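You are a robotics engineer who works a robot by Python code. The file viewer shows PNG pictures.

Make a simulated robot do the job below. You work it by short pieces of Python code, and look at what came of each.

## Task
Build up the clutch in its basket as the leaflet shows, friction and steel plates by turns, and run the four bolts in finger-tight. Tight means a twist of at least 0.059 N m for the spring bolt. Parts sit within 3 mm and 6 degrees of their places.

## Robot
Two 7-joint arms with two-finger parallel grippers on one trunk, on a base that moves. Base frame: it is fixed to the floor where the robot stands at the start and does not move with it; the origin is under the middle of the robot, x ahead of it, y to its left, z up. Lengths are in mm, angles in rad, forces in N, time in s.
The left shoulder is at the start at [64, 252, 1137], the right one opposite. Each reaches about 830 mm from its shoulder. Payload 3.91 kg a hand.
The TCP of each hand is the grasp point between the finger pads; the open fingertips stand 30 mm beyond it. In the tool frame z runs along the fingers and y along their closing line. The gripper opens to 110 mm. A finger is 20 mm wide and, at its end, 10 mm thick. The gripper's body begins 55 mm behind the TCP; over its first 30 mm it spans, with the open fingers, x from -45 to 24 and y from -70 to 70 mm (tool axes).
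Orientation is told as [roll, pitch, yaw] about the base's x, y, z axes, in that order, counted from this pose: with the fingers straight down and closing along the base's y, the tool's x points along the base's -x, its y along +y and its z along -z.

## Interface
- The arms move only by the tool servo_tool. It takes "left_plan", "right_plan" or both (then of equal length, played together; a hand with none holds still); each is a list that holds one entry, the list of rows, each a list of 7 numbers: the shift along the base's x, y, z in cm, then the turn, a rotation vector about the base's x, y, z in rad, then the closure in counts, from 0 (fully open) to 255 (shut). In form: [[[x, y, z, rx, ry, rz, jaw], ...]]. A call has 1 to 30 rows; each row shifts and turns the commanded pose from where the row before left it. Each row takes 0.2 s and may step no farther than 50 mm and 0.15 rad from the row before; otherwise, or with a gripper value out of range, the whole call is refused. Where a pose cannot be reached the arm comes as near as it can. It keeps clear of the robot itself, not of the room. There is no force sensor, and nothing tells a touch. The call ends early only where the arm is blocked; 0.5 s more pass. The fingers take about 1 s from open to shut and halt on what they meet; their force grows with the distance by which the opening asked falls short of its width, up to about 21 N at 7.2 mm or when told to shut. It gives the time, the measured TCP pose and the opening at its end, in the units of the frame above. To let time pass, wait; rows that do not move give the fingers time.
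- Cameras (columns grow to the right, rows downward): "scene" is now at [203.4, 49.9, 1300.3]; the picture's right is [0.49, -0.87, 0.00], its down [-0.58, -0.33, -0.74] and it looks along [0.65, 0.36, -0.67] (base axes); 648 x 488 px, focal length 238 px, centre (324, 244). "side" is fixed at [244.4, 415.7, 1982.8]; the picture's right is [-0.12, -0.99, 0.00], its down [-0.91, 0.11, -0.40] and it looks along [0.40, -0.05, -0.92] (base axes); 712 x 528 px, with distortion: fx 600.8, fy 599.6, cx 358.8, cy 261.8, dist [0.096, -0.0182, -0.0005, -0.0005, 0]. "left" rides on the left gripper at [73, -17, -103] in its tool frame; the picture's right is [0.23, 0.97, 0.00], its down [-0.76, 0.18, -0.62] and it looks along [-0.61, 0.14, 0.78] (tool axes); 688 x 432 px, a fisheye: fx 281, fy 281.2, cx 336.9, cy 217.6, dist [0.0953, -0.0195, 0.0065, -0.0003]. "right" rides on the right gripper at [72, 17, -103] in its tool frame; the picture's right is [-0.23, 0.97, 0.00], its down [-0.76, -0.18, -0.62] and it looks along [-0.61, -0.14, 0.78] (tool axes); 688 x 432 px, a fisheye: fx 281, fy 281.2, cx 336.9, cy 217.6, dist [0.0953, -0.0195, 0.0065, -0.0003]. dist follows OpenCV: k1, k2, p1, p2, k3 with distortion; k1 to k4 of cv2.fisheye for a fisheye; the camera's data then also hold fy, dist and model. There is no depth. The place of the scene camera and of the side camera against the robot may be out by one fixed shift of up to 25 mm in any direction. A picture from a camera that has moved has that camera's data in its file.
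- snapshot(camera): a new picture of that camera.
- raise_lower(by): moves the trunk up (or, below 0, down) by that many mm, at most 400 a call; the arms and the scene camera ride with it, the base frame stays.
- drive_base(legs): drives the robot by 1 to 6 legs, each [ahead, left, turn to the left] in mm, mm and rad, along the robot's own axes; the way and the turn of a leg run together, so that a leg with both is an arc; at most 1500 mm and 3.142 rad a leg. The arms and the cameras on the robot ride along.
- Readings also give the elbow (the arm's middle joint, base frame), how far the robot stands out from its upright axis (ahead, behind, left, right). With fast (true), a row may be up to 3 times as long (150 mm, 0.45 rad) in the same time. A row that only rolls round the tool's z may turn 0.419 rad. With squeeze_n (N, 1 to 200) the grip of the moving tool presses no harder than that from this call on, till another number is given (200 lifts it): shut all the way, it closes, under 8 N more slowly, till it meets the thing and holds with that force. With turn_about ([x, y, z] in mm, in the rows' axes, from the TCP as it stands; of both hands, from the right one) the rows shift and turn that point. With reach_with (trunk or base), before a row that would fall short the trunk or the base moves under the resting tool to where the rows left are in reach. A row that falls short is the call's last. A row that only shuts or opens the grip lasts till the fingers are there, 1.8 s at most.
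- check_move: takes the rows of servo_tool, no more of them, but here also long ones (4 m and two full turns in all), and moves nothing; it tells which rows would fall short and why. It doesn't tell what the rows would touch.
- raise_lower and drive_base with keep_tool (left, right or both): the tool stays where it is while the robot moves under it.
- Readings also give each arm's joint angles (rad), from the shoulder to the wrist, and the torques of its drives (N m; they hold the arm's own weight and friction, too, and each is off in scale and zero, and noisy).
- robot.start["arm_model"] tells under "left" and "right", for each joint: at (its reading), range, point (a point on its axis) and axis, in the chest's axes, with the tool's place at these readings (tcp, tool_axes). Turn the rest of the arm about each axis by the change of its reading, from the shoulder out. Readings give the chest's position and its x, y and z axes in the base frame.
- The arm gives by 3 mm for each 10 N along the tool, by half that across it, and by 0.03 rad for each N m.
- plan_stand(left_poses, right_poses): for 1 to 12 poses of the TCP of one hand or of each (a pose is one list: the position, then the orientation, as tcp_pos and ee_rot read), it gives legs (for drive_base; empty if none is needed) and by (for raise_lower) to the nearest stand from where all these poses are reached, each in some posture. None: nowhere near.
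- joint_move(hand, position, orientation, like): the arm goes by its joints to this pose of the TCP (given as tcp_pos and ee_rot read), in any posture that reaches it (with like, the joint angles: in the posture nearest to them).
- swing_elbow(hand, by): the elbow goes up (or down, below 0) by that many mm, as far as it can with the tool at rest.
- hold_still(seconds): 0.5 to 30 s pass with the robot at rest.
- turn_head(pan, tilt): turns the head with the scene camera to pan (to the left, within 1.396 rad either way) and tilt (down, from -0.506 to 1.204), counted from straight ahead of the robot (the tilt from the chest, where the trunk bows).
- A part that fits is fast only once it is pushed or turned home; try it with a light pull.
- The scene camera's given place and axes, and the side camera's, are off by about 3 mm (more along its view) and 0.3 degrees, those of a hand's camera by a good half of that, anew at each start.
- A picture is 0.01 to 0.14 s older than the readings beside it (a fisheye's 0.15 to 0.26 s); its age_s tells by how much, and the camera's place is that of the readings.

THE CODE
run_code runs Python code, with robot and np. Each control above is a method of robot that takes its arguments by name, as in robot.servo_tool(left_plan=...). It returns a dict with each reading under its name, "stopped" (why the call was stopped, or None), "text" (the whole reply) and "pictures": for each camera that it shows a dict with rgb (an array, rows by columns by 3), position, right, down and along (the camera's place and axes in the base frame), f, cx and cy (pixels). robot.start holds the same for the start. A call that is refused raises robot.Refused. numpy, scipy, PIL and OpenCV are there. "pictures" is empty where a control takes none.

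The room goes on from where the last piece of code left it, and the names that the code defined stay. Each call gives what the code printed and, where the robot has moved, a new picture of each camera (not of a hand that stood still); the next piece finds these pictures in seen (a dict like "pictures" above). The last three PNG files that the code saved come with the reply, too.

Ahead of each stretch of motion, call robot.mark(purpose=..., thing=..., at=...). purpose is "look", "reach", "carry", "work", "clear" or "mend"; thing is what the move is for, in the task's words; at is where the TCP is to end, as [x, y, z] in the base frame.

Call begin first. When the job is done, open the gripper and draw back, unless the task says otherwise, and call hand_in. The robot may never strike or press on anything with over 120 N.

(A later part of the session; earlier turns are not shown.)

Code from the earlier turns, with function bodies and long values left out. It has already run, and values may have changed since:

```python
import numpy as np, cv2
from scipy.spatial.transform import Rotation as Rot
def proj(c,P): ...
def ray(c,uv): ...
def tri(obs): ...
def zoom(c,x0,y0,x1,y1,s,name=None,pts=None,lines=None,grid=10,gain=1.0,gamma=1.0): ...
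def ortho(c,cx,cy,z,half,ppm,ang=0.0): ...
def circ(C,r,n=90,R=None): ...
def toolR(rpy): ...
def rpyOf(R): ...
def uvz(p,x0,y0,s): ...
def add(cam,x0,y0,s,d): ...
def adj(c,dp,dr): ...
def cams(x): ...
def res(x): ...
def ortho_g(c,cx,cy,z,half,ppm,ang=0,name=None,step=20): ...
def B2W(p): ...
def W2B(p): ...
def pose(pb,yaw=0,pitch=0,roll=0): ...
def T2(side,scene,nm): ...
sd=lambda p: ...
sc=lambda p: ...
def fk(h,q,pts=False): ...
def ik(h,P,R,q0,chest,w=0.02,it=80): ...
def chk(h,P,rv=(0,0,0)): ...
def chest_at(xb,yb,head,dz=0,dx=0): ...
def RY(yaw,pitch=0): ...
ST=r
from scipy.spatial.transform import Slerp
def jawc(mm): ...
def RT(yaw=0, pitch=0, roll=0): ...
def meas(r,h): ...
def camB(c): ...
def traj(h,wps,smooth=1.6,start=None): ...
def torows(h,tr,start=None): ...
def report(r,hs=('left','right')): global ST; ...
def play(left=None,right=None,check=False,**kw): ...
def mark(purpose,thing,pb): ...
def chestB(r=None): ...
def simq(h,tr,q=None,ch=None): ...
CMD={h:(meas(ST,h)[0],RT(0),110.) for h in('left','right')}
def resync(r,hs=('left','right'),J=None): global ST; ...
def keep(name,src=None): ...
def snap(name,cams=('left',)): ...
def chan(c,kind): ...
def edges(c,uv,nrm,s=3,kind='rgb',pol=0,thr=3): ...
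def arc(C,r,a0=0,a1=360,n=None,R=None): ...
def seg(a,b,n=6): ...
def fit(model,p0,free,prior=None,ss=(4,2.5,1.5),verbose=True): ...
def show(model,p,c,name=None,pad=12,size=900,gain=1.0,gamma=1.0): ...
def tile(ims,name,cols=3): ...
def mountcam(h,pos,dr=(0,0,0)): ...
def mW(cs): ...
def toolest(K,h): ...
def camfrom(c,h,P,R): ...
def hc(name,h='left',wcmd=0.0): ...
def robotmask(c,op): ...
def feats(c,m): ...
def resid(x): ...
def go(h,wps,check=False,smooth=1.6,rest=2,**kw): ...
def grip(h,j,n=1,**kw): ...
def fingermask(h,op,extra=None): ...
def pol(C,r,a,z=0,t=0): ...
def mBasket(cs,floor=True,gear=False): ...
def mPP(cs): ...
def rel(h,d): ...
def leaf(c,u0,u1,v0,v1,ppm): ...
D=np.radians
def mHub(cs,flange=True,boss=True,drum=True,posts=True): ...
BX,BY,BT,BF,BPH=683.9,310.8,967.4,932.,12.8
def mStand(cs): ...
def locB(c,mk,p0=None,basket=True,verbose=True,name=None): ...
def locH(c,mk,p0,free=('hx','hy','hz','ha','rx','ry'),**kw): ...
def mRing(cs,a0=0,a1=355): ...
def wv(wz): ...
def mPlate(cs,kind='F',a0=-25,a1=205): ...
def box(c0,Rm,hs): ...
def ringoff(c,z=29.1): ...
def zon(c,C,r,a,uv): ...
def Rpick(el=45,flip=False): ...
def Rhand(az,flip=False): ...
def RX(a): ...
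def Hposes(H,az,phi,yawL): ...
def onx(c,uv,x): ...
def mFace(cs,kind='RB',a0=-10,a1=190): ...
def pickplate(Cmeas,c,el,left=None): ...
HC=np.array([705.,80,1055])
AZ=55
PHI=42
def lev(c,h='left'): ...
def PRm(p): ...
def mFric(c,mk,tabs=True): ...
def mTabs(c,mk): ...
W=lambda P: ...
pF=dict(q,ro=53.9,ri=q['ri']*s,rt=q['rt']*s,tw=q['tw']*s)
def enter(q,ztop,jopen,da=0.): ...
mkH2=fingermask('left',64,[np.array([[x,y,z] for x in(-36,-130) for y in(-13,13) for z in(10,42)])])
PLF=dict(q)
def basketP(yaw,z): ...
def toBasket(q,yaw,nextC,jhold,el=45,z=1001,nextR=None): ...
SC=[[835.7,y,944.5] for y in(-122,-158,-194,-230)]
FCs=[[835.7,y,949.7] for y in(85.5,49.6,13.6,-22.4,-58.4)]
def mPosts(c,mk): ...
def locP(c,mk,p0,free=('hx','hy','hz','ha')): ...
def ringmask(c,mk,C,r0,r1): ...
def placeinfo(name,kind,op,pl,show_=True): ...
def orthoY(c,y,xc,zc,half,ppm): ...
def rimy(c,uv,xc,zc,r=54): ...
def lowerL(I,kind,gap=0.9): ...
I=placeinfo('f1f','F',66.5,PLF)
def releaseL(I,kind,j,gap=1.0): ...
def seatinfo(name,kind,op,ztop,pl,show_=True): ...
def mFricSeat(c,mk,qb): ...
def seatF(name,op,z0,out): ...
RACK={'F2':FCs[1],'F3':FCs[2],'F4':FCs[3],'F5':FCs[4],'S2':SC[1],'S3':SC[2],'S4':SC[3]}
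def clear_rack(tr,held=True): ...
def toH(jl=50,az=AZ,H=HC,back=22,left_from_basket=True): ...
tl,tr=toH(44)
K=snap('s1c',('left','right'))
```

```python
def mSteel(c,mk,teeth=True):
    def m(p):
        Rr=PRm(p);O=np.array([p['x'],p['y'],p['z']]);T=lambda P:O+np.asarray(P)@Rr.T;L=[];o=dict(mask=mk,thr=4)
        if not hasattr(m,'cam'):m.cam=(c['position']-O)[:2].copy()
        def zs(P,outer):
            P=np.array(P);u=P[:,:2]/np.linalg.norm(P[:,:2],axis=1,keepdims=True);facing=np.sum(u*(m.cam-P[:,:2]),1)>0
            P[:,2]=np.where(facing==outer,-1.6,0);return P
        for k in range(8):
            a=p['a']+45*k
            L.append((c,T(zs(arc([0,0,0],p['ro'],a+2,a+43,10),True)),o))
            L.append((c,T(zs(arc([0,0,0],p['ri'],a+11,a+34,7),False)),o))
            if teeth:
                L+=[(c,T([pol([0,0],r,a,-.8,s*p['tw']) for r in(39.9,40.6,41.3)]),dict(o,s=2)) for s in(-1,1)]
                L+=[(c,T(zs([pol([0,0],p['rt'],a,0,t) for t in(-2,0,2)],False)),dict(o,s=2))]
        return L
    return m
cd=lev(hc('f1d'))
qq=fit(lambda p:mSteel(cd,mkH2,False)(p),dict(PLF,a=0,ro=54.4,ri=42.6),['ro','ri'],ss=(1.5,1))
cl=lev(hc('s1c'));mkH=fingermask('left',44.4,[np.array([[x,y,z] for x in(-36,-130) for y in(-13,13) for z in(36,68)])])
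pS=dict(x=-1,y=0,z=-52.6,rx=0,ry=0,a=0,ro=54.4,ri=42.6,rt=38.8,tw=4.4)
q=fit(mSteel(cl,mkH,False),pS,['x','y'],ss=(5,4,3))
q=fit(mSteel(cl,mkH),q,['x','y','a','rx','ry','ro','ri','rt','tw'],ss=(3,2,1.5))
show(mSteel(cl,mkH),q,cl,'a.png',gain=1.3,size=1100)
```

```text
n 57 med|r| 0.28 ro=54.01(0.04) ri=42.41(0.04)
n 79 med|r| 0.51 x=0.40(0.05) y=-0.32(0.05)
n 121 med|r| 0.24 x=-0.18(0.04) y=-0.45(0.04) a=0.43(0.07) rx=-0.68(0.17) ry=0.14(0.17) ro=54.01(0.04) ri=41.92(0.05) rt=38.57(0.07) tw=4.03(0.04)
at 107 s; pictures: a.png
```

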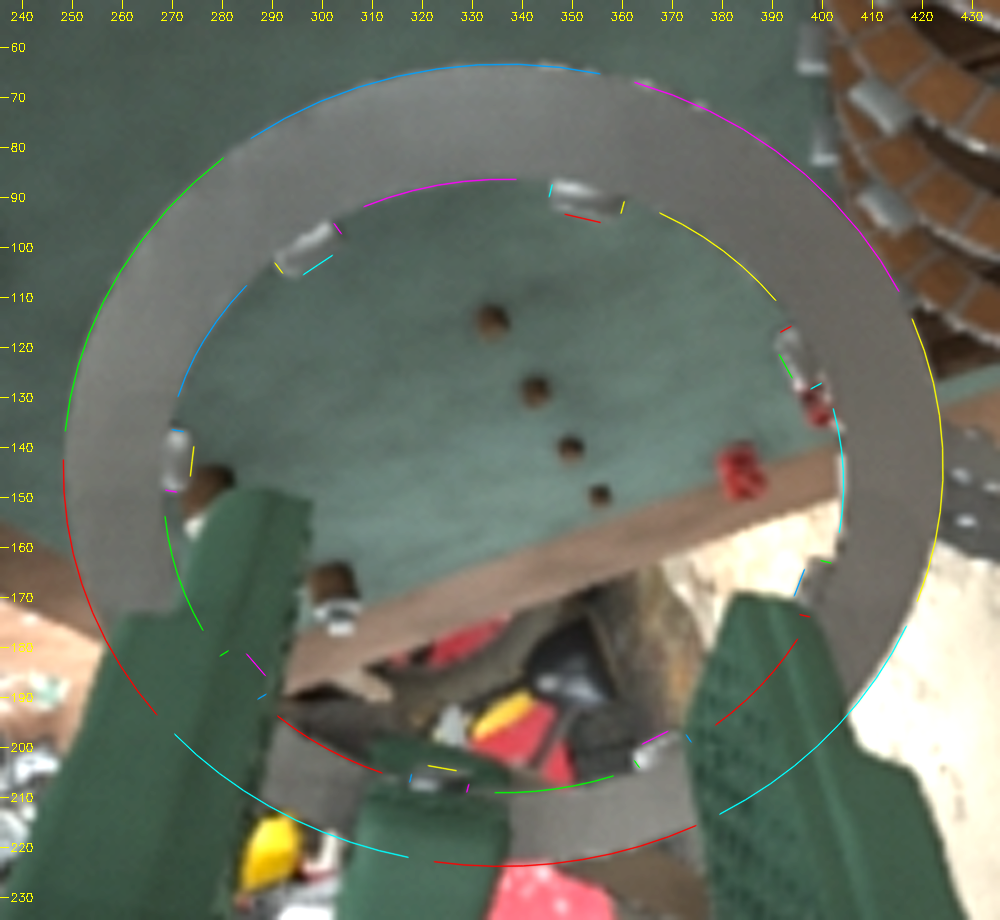

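```python
pS=dict(q)
mark('reach','steel plate',HC+27*(-CMD['left'][1][:,2]))
r=play(left=enter(q,-27.5,63,da=q['a']))
K=snap('s1d',('left','right'))
cl=lev(hc('s1d'));mkH2=fingermask('left',58,[np.array([[x,y,z] for x in(-36,-130) for y in(-13,13) for z in(10,42)])])
q=fit(mSteel(cl,mkH2),dict(pS,x=0,y=0,z=-27,rx=0,ry=0,a=0),['x','y','z','a','rx','ry'],ss=(4,2,1.5))
show(mSteel(cl,mkH2),q,cl,'a.png',gain=1.3,size=900);zoom(K['right'],285,45,405,210,6,'b.png',gain=1.2)
```

```text
left tcp [ 705.23   99.33 1074.9 ] err [0.5  1.03 0.18] roterr [-2.  1. -5.] open 58.2 
   q [ 2.11  0.77 -1.43  1.59 -0.97  1.27  1.67] tau [19.42 -1.07  8.85 -0.34  0.54 -0.27 -0.04] elbow [ 465.  409. 1158.]
["left joints allow a turn about the tool's z of: [4.712, -1.92]"]
n 110 med|r| 0.25 x=-0.03(0.04) y=0.04(0.03) z=-27.78(0.10) a=-0.08(0.07) rx=0.10(0.14) ry=0.39(0.12)
at 113 s; pictures: scene, left, side, a.png, b.png
```

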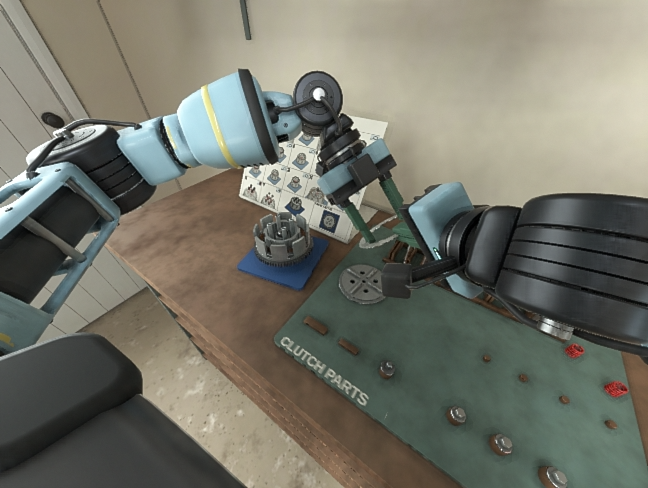

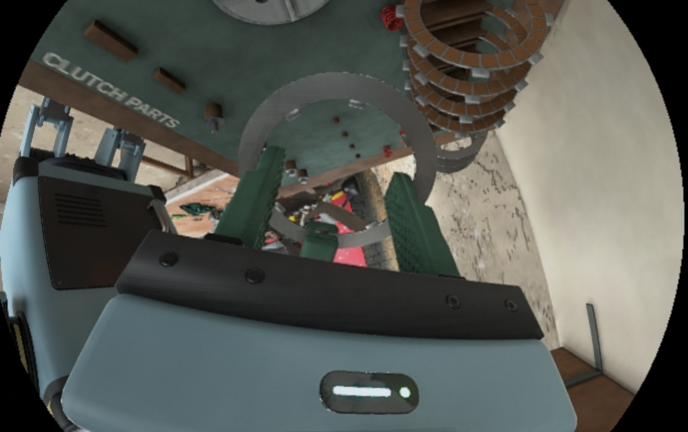

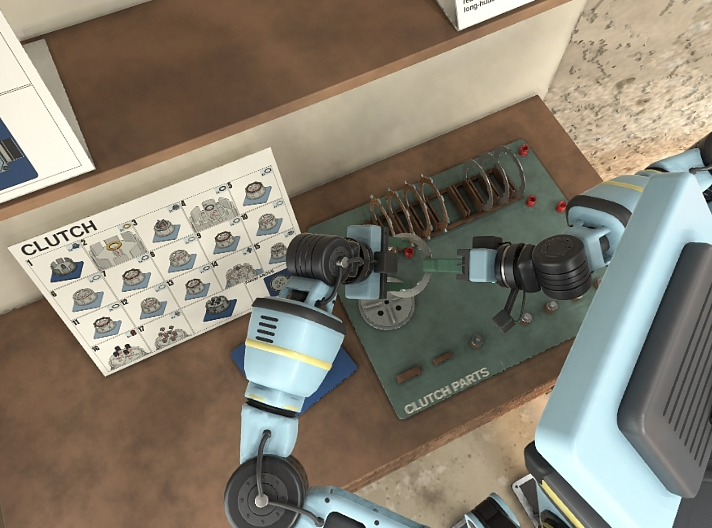

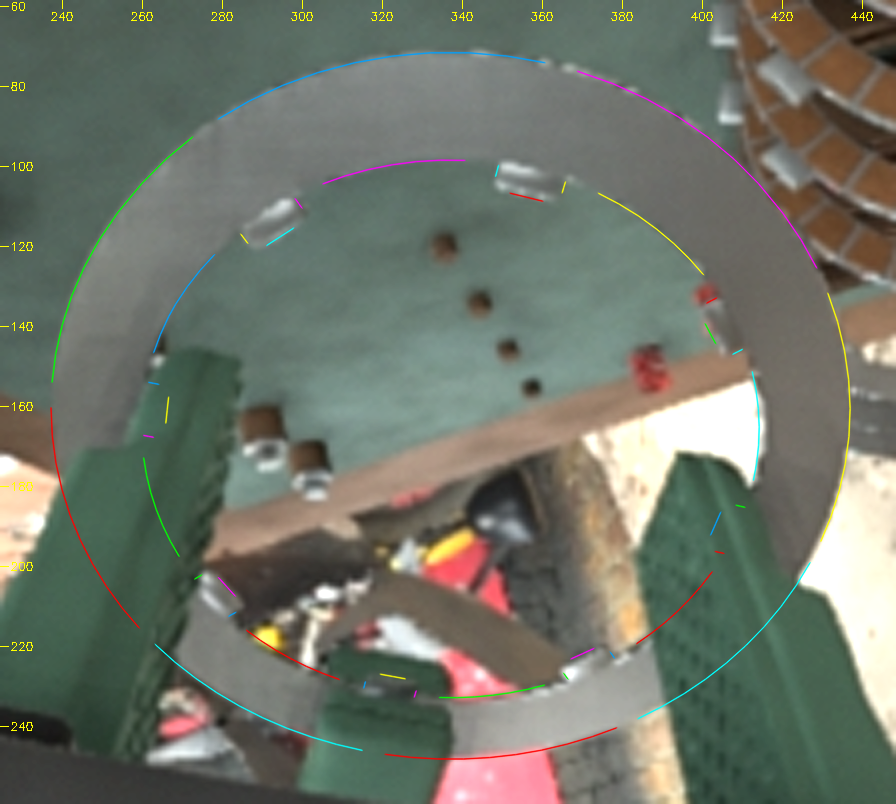

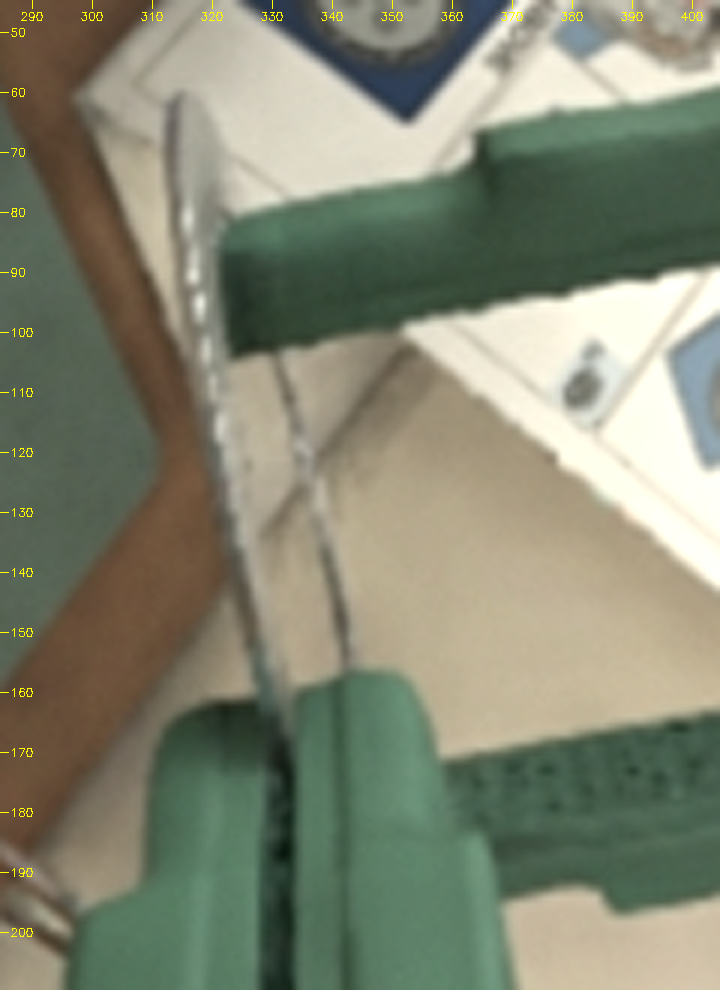

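```python
PLS=dict(q)
def settle():
    global ST
    ST=robot.hold_still(seconds=0.5);return ST
def toBasket(q,yaw,nextC,el=45,z=1001,nextR=None):
    Pl,Rl,jhold=CMD['left'];P,R,J=CMD['right']
    w=[dict(j=20,t=1.5),dict(p=P-32*R[:,2],v=18,j=22)]
    if nextC is not None:
        Rp=Rpick(el);zp=Rp[:,2];C=np.array(nextC,float)
        w+=[dict(p=C-138*zp,R=Rp),dict(p=C-100*zp,v=22)]
    else:w+=nextR
    tr=traj('right',w,1.4)
    Rb=RT(D(yaw));Pb=basketP(yaw,z)-Rot.from_euler('z',D(yaw)).apply([q['x'],q['y'],0])
    tl=traj('left',[dict(p=[688,265,1052],R=Slerp([0,1],Rot.from_matrix([Rl,Rb]))(.85).as_matrix(),v=38),dict(p=Pb+[0,0,30],R=Rb,v=30),dict(p=Pb,v=14)])
    tl=[(Pl,Rl,jhold)]*4+tl
    print('rack clearance',round(clear_rack(tr,False),1),len(tl),len(tr))
    return tl,tr
yawS=282.7
tl,tr=toBasket(q,yawS,FCs[1]);play(left=tl,right=tr,check=True)
mark('carry','steel plate',basketP(yawS,991))
r=play(left=tl,right=tr);settle()
K=snap('s1e',('left','right'))
I=placeinfo('s1e','S',58.2,PLS)
zoom(K['right'],240,30,420,230,4,'b.png',gain=1.2,grid=20)
```

```text
rack clearance 18.4 17 13
17 rows: every row is in reach
left tcp [ 683.09  311.38 1000.8 ] err [ 0.31  1.68 -0.2 ] roterr [-3.  0. -2.] open 58.2 
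   q [ 2.3   0.97 -1.78  1.64 -1.42  1.57  2.36] tau [17.14 -3.36  8.8  -0.8  -0.05  0.04 -0.04] elbow [ 407.  452. 1187.]
right tcp [ 764.71   48.76 1019.  ] err [-0.28 -0.84 -1.41] roterr [ 1. -2. -1.] open 21.1 
   q [ 2.29 -0.05 -1.82  1.45 -2.09  1.39 -1.44] tau [23.52  1.21 12.27 -2.   -0.3   0.   -0.03] elbow [ 589. -251. 1210.]
["left joints allow a turn about the tool's z of: [5.236, -0.698]", "right joints allow a turn about the tool's z of: [4.887, -1.571]"]
n 130 med|r| 0.30 x=683.20(0.03) y=311.97(0.04) z=973.49(0.10) a=-77.58(0.06) rx=-0.46(0.12) ry=0.08(0.17)
n 85 med|r| 0.11 x=683.01(0.03) y=310.11(0.03) zt=967.31(0.10) sa=12.77(0.06)
n 112 med|r| 0.29 hx=682.35(0.05) hy=310.58(0.09) hz=933.88(0.14) ha=13.10(0.07)
n 112 med|r| 0.28 hx=682.40(0.03) hy=310.48(0.03) ha=13.12(0.07)
basket-plate -0.19 -1.86  posts-plate -0.80 -1.49  dang basket 0.35 hub 0.70  plate top over rim 6.18  tips over drum 11.45
at 118 s; pictures: scene, right, left, side, a.png, b.png
```

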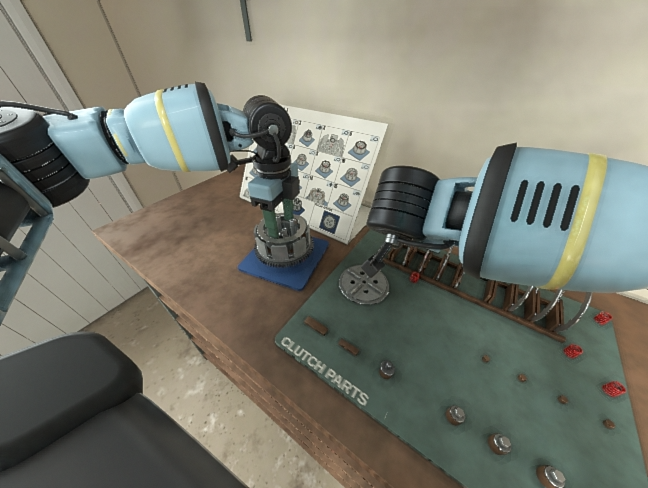

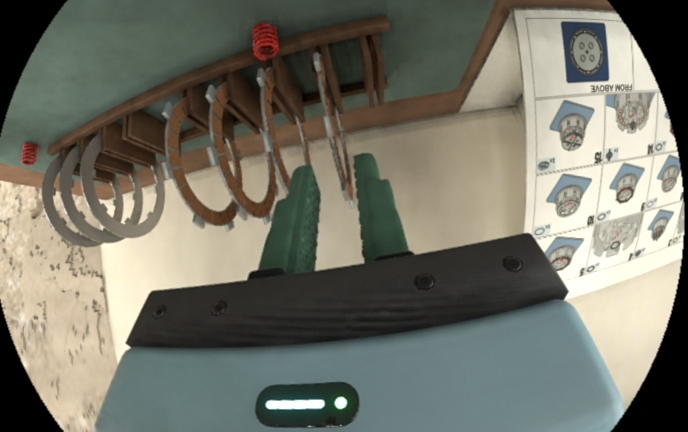

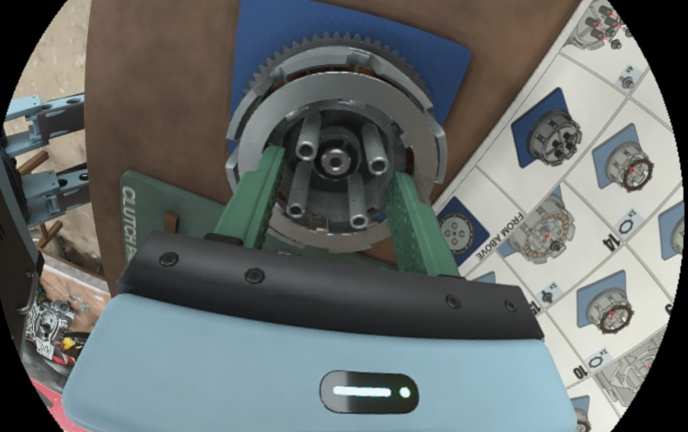

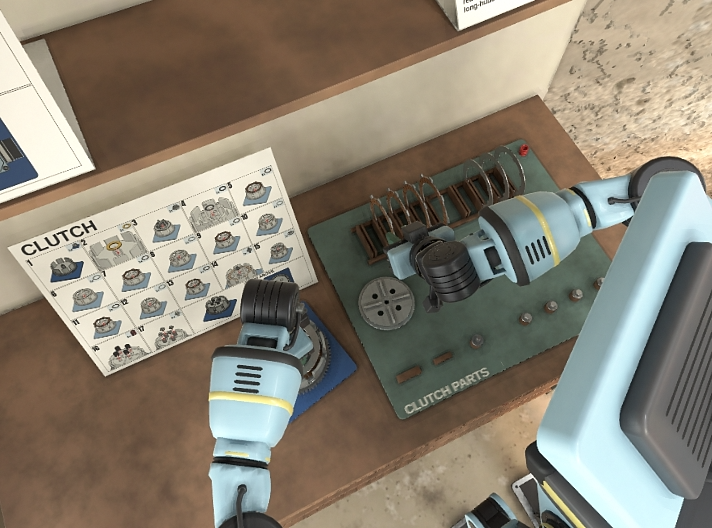

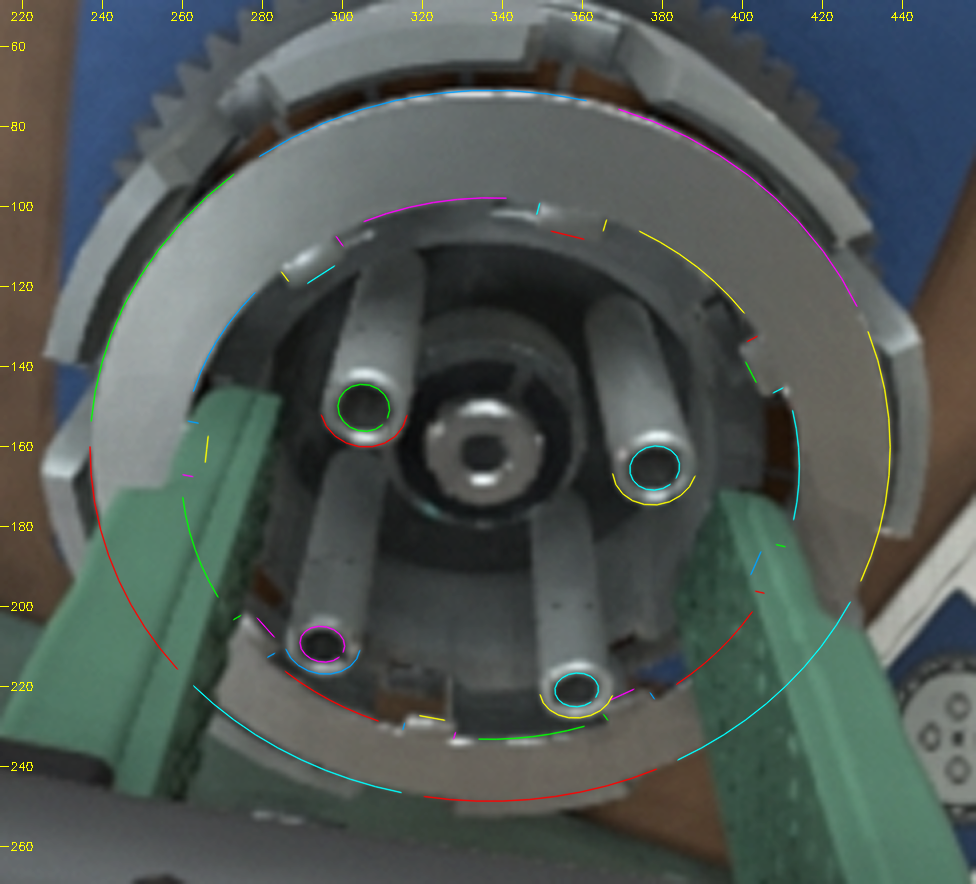

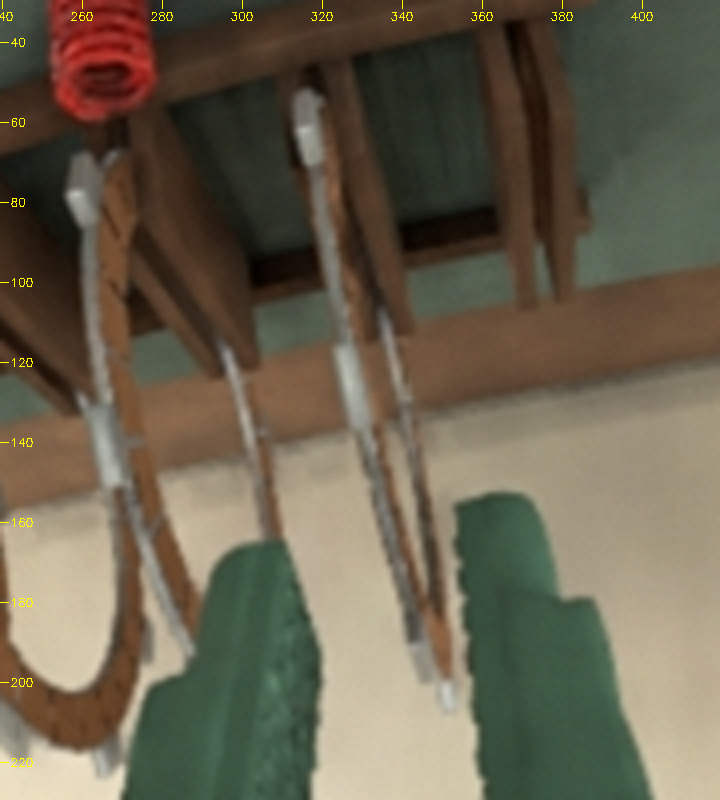

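```python
def corr(I,kind):
    return (I['db']+I['dh'])/2,(I['ab'] if kind=='F' else I['ah'])
def lowerL(I,kind,gap=2.6):
    P,R,J=CMD['left'];d,a=corr(I,kind);Rn=Rot.from_euler('z',D(a)).as_matrix()@R
    t=traj('left',[dict(p=P+[d[0],d[1],-2],R=Rn,t=1.3),dict(p=P+[d[0],d[1],-(I['gap']-gap)],v=3.5)],1.2)
    return t+[t[-1]]*3
c=hc('s1e','right');print(onx(c,(327.5,126),780.3))
r=play(left=lowerL(I,'S'),right=pickplate(FCs[1],c,45));del RACK['F2']
K=snap('s1f',('left','right'))
I=placeinfo('s1f','S',58.2,PLS)
def drumfit(I,op):
    c=I['c'];mk=fingermask('left',op);q=I['q'];C=np.array([q['x'],q['y'],q['z']]);qb=I['qb']
    qh=locH(c,ringmask(c,mk,C,37.5,500),dict(hx=qb['x'],hy=qb['y'],hz=qb['zt']-33.6,ha=I['qp']['ha']),free=('hx','hy'),flange=False,posts=False)
    print('drum-plate',qh['hx']-C[0],qh['hy']-C[1]);return qh
qh=drumfit(I,58.2)
zoom(I['c'],225,60,450,275,5,'b.png',gain=1.5)
```

```text
[780.3   49.72 972.44]
left tcp [681.65 309.01 992.  ] err [-0.63  0.99 -0.15] roterr [-4.  0. -6.] open 58.2 
   q [ 2.28  0.97 -1.78  1.65 -1.43  1.55  2.37] tau [17.68 -2.47  8.77 -0.89  0.09  0.08 -0.07] elbow [ 409.  452. 1184.]
right tcp [785.91  50.21 999.7 ] err [-0.07  0.03 -0.16] roterr [ 2. -4. -2.] open 2.0 
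   q [ 2.24 -0.07 -1.85  1.37 -2.12  1.33 -1.47] tau [22.25  0.57 11.5  -1.69  0.07 -0.06 -0.07] elbow [ 592. -243. 1197.]
["left joints allow a turn about the tool's z of: [5.236, -0.524]", "right joints allow a turn about the tool's z of: [4.887, -1.571]"]
n 126 med|r| 0.24 x=682.29(0.03) y=309.50(0.04) z=964.47(0.10) a=-77.10(0.06) rx=-0.30(0.12) ry=-0.24(0.16)
n 87 med|r| 0.08 x=682.64(0.03) y=309.59(0.03) zt=966.77(0.10) sa=12.62(0.06)
n 97 med|r| 0.26 hx=682.13(0.05) hy=310.09(0.09) hz=933.33(0.14) ha=12.94(0.07)
n 95 med|r| 0.23 hx=682.17(0.03) hy=309.98(0.03) ha=12.97(0.07)
basket-plate 0.35 0.09  posts-plate -0.12 0.48  dang basket -0.28 hub 0.07  plate top over rim -2.30  tips over drum 3.04
n 60 med|r| 0.24 hx=682.23(0.05) hy=309.66(0.04)
drum-plate -0.06553270686572432 0.1623957114524046
at 119 s; pictures: scene, right, left, side, a.png, b.png
```

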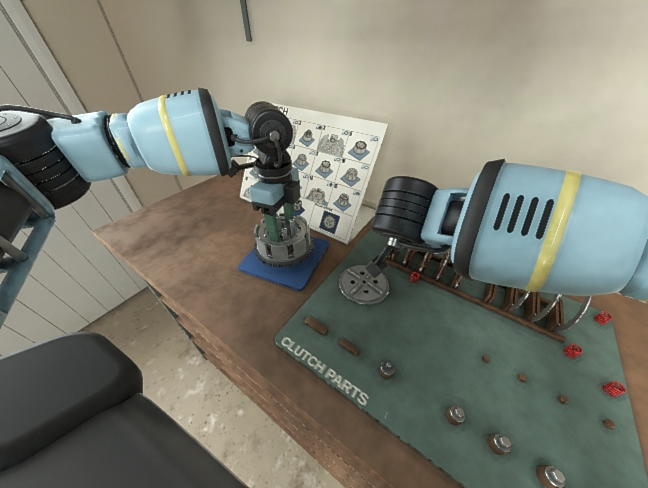

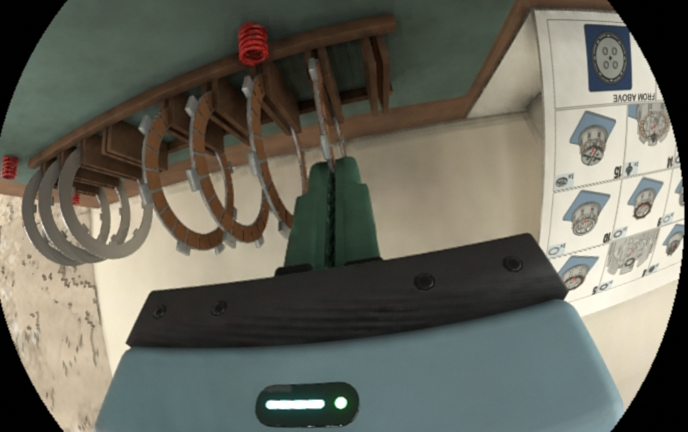

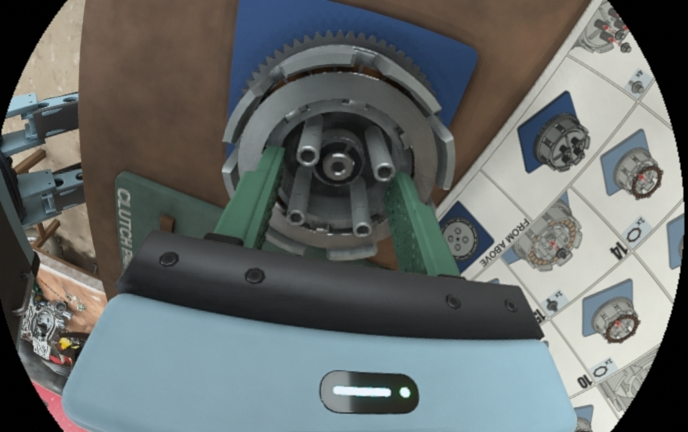

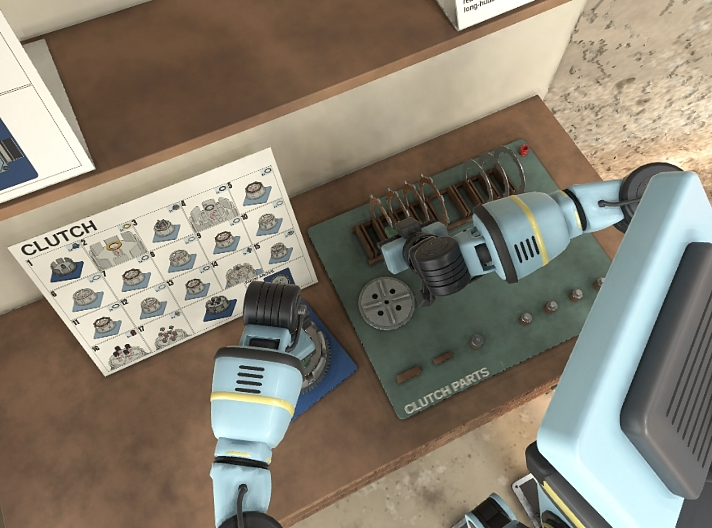

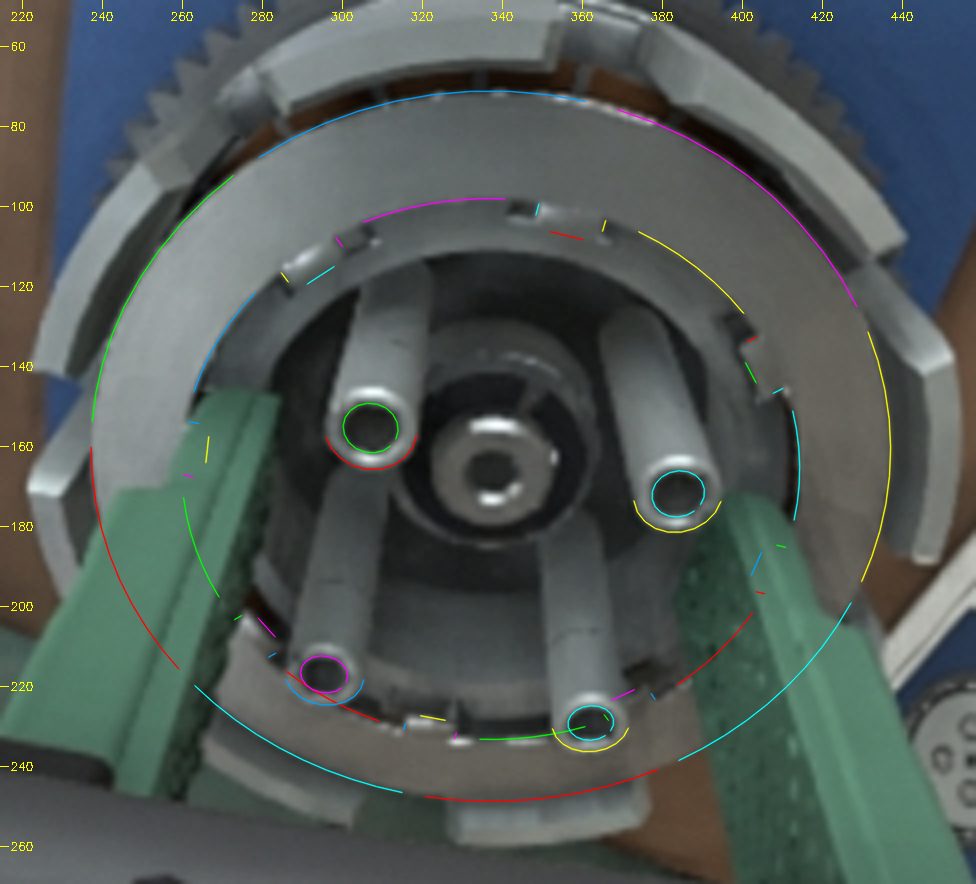

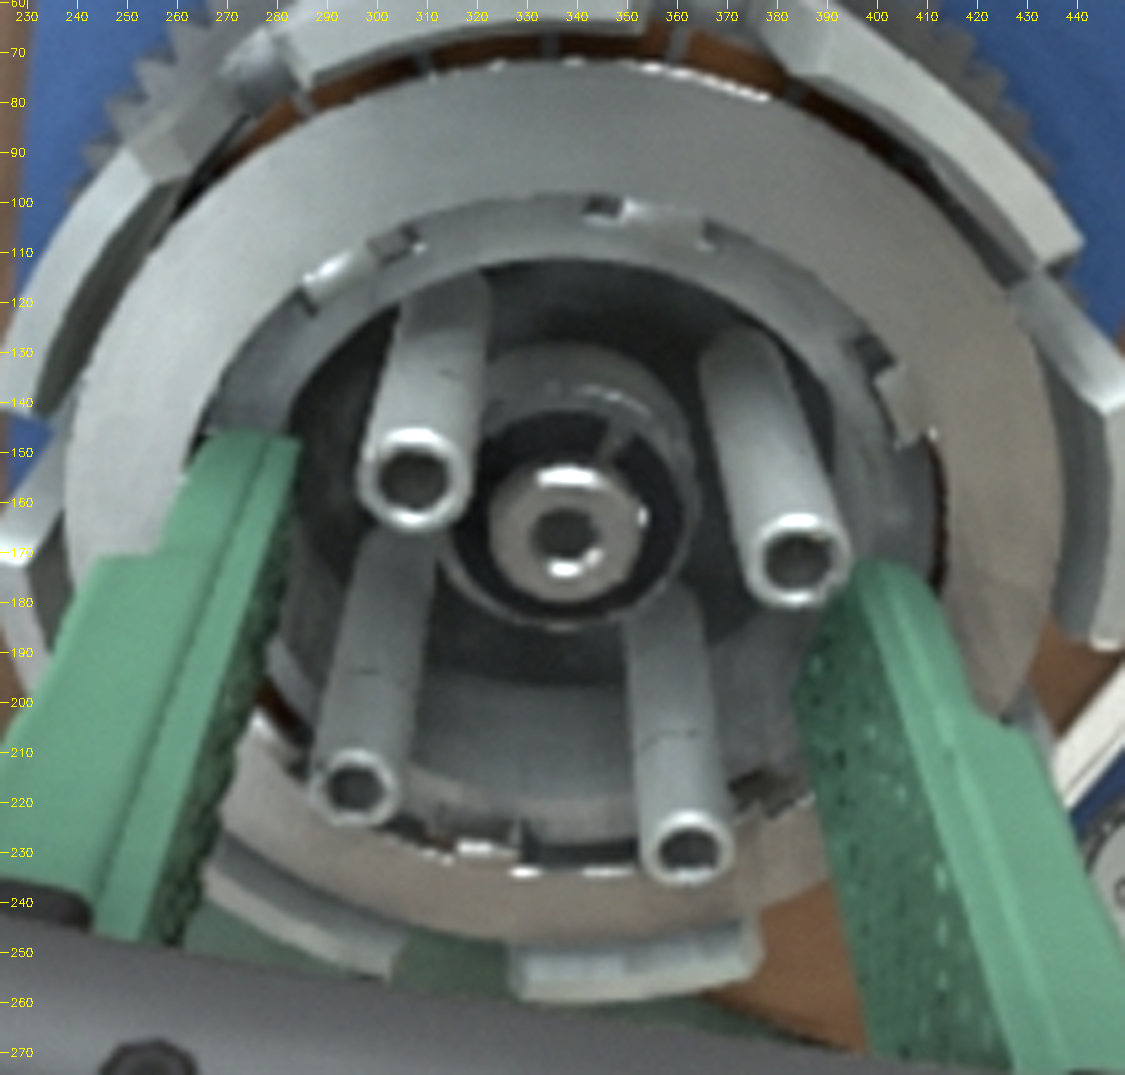

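```python
def releaseL(I,kind,j,gap=2.6,trim=True):
    P,R,J=CMD['left'];d,a=corr(I,kind)
    if not trim or np.linalg.norm(d)<.35:d=d*0;a=0
    Rn=Rot.from_euler('z',D(a)).as_matrix()@R;Pn=P+[d[0],d[1],-max(0,I['gap']-gap)]
    play(left=[(Pn,Rn,J)]*3+[(Pn,Rn,j)]);settle()
releaseL(I,'S',52.)
def seatS(name,op,z0,out):
    c=hc(name);mk=fingermask('left',op);yaw=np.degrees(np.arctan2(-c['toolR'][1,0],-c['toolR'][0,0]));b0=basketP(yaw,0)
    qb=locB(c,mk,dict(x=b0[0],y=b0[1]));dz=qb['zt']-967.4
    L=[proj(c,arc([qb['x'],qb['y'],z0+dz],r,yaw+193-100,yaw+193+100)) for r in(54,41.9)]
    tile([zoom(c,215,35,465,275,3,gain=1.6),zoom(c,215,35,465,275,3,lines=L,gain=1.6)],out)
K=snap('s1g');seatS('s1g',52,942,'s2.png')
```

```text
left tcp [681.4  308.89 990.5 ] err [-0.89  0.87 -1.21] roterr [-4.  0. -6.] open 50.0 
   q [ 2.28  0.97 -1.78  1.65 -1.43  1.55  2.37] tau [17.23 -2.69  8.45 -0.75  0.05  0.15 -0.06] elbow [ 406.  456. 1182.]
["left joints allow a turn about the tool's z of: [5.236, -0.524]"]
n 102 med|r| 0.11 x=681.84(0.03) y=309.59(0.03) zt=966.48(0.09) sa=12.57(0.06)
at 121 s; pictures: scene, left, side, s2.png
```

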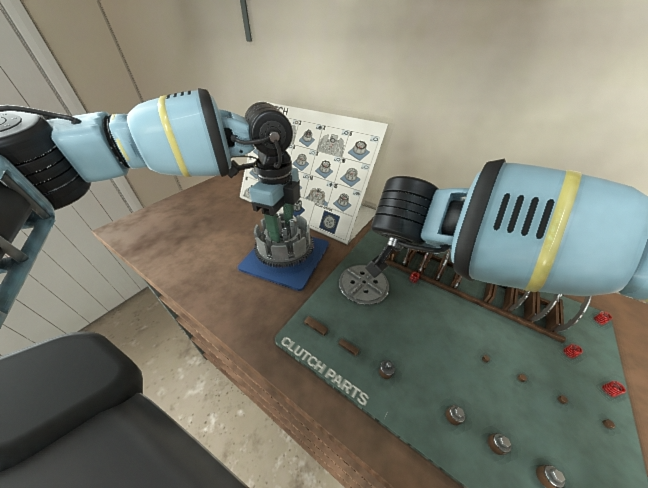

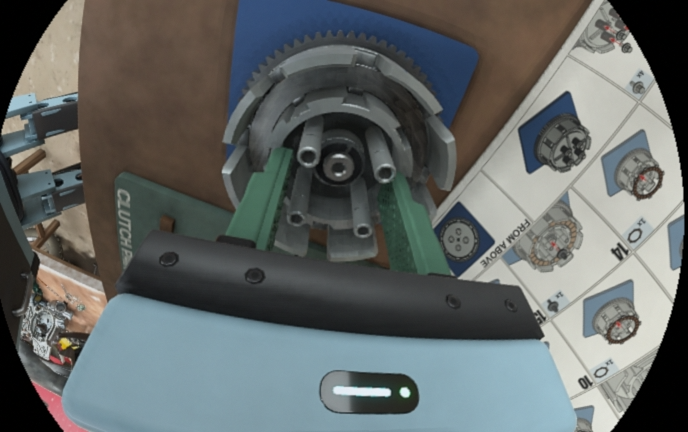

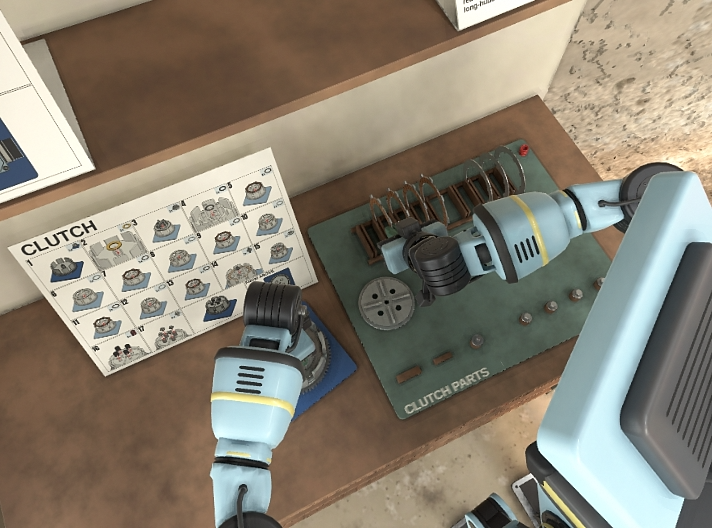

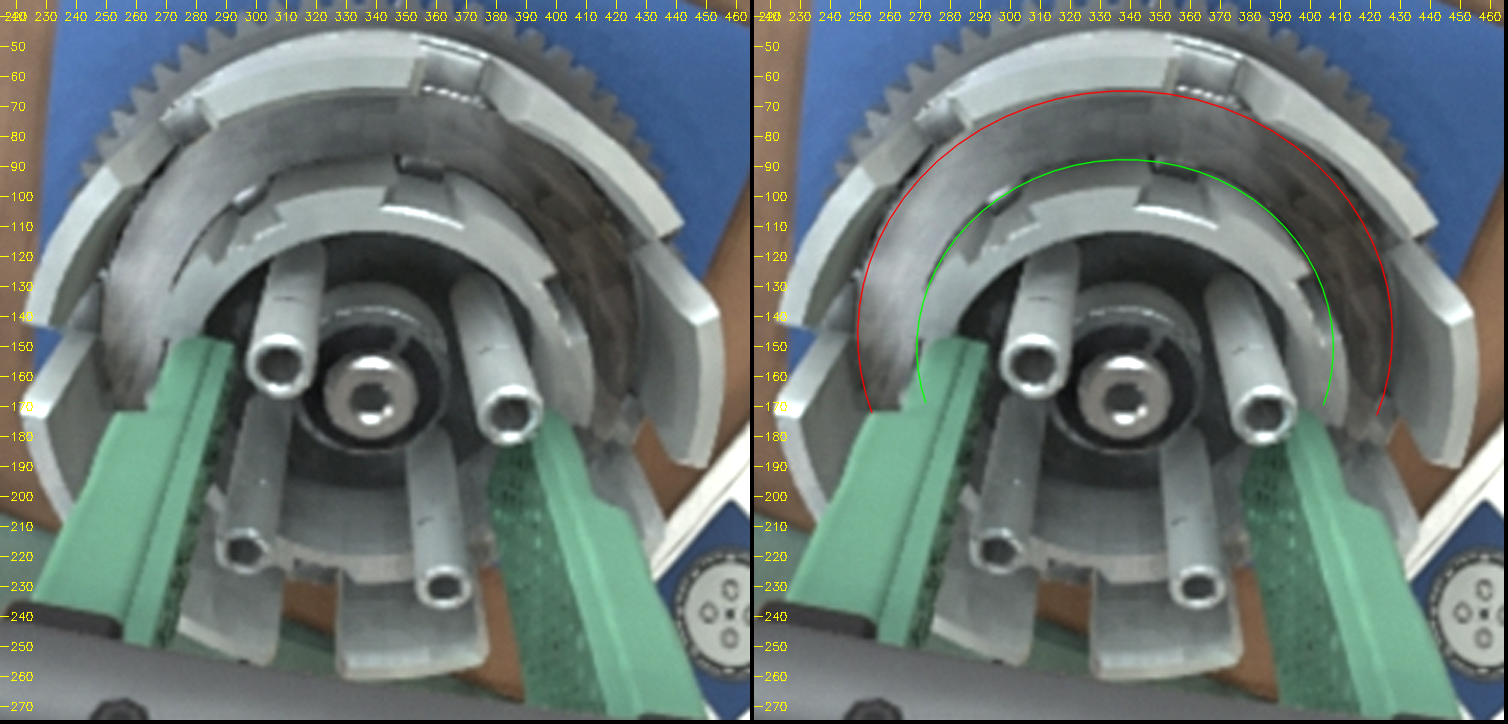

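```python
import io,contextlib
def quiet(f,*a,**k):
    b=io.StringIO()
    try:
        with contextlib.redirect_stdout(b):o=f(*a,**k)
    except BaseException:
        print(b.getvalue());raise
    s=b.getvalue()
    if 'STOPPED' in s or 'short' in s:print(s);raise RuntimeError('move stopped')
    return o
def fingers_ok(h,lo,hi):
    o=ST[h+'_opening'];assert lo<=o<=hi,(h,'opening',o)
def cycle(tag,kind,ztop,nextkey,nextR=None):
    name='friction plate' if kind=='F' else 'steel plate';M=mFric if kind=='F' else mSteel;p0=pF if kind=='F' else pS
    fingers_ok('right',*((1.2,3.5) if kind=='F' else (0.3,2)))
    tl,tr=toH(50 if kind=='F' else 44);assert clear_rack(tr)>8
    mark('carry',name,tr[-1][0]);quiet(play,left=tl,right=tr)
    snap(tag+'c',('left','right'));cl=lev(hc(tag+'c'))
    mk=fingermask('left',ST['left_opening'],[np.array([[x,y,z] for x in(-36,-130) for y in(-13,13) for z in(36,68)])])
    q=fit(M(cl,mk),dict(p0,x=0.5,y=-.5,z=-52,rx=0,ry=0,a=22.5 if kind=='F' else 0),['x','y','z'],ss=(5,4,3),verbose=False)
    q=fit(M(cl,mk),q,['x','y','z','a','rx','ry'],ss=(3,2,1.5));show(M(cl,mk),q,cl,'a.png',gain=1.3,size=600)
    assert max(abs(q['x']),abs(q['y']),abs(q['z']+52))<4 and max(abs(q['rx']),abs(q['ry']))<2.5 and abs(q['a']-(22.5 if kind=='F' else 0))<3
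    zt=-26.2 if kind=='F' else -27.5
    mark('reach',name,HC-26*CMD['left'][1][:,2])
    t=enter(q,zt,72. if kind=='F' else 64.,da=0 if kind=='F' else q['a'])[:-2]
    quiet(play,left=t);settle();fingers_ok('left',*((65,67.5) if kind=='F' else (57,59.5)))
    snap(tag+'d');cl=lev(hc(tag+'d'));op=ST['left_opening']
    mk=fingermask('left',op,[np.array([[x,y,z] for x in(-36,-130) for y in(-13,13) for z in(10,42)])])
    q=fit(M(cl,mk),dict(q,x=0,y=0,z=zt,rx=0,ry=0,a=q['a'] if kind=='F' else 0),['x','y','z','a','rx','ry'],ss=(4,2,1.5))
    assert abs(q['z']-zt)<1.3+(.5 if kind=='F' else 0) and abs(q['y'])<.8
    yaw=(282.8-q['a']) if kind=='F' else 282.9-q['a']
    nC=RACK[nextkey] if nextkey else None
    tl,tr=toBasket(q,yaw,nC,nextR=nextR);assert clear_rack(tr,False)>8
    mark('carry',name,basketP(yaw,991));quiet(play,left=tl,right=tr);settle();fingers_ok('left',op-1,op+1)
    snap(tag+'e',('left','right'));I=quiet(placeinfo,tag+'e',kind,op,q,False);d,a=corr(I,kind)
    print('offset',d,'angle %.2f gap %.1f'%(a,I['gap']));assert np.linalg.norm(d)<3.5 and abs(a)<2 and 8<I['gap']<15 and np.linalg.norm(I['db']-I['dh'])<1.5
    if nextkey:
        C=np.array(nC,float)+([-.4,0,-.5] if nextkey[0]=='S' else 0)
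        quiet(play,left=lowerL(I,kind),right=pickplate(C,hc(tag+'e','right'),45));del RACK[nextkey]
    else:quiet(play,left=lowerL(I,kind))
    snap(tag+'f');I=quiet(placeinfo,tag+'f',kind,op,q,False);d,a=corr(I,kind)
    print('offset',d,'angle %.2f gap %.1f'%(a,I['gap']),'db',I['db'],'dh',I['dh']);assert np.linalg.norm(d)<1.2 and abs(a)<1 and 1.5<I['gap']<4.5
    quiet(releaseL,I,kind,61. if kind=='F' else 52.)
    snap(tag+'g');print('openings',ST['left_opening'],ST['right_opening'],'clock',ST['clock'])
    (seatF if kind=='F' else seatS)(tag+'g',ST['left_opening'],ztop,tag+'.png')
cycle('f2','F',945.1,'S2')
```

```text
rack clearance 26.6 14 13
n 190 med|r| 0.10 x=-1.85(0.04) y=-0.83(0.03) z=-52.90(0.09) a=22.72(0.04) rx=-0.48(0.13) ry=-0.08(0.11)
n 175 med|r| 0.13 x=-0.17(0.03) y=-0.01(0.03) z=-25.82(0.08) a=22.67(0.04) rx=-0.03(0.11) ry=-0.21(0.09)
rack clearance 22.5 15 13
offset [-0.41 -2.15] angle 0.00 gap 11.7
offset [ 0.19 -0.57] angle -0.10 gap 2.6 db [ 0.35 -0.67] dh [ 0.03 -0.46]
openings 63.4 1.0 clock 138.5
n 113 med|r| 0.15 x=681.64(0.03) y=309.62(0.03) zt=968.44(0.08) sa=12.70(0.06)
n 130 med|r| 0.17 x=680.89(0.04) y=310.94(0.04) z=946.19(0.11) a=13.04(0.05)
plate top z 945.1 off -0.8 1.3
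at 139 s; pictures: scene, right, left, side, a.png, f2.png
```

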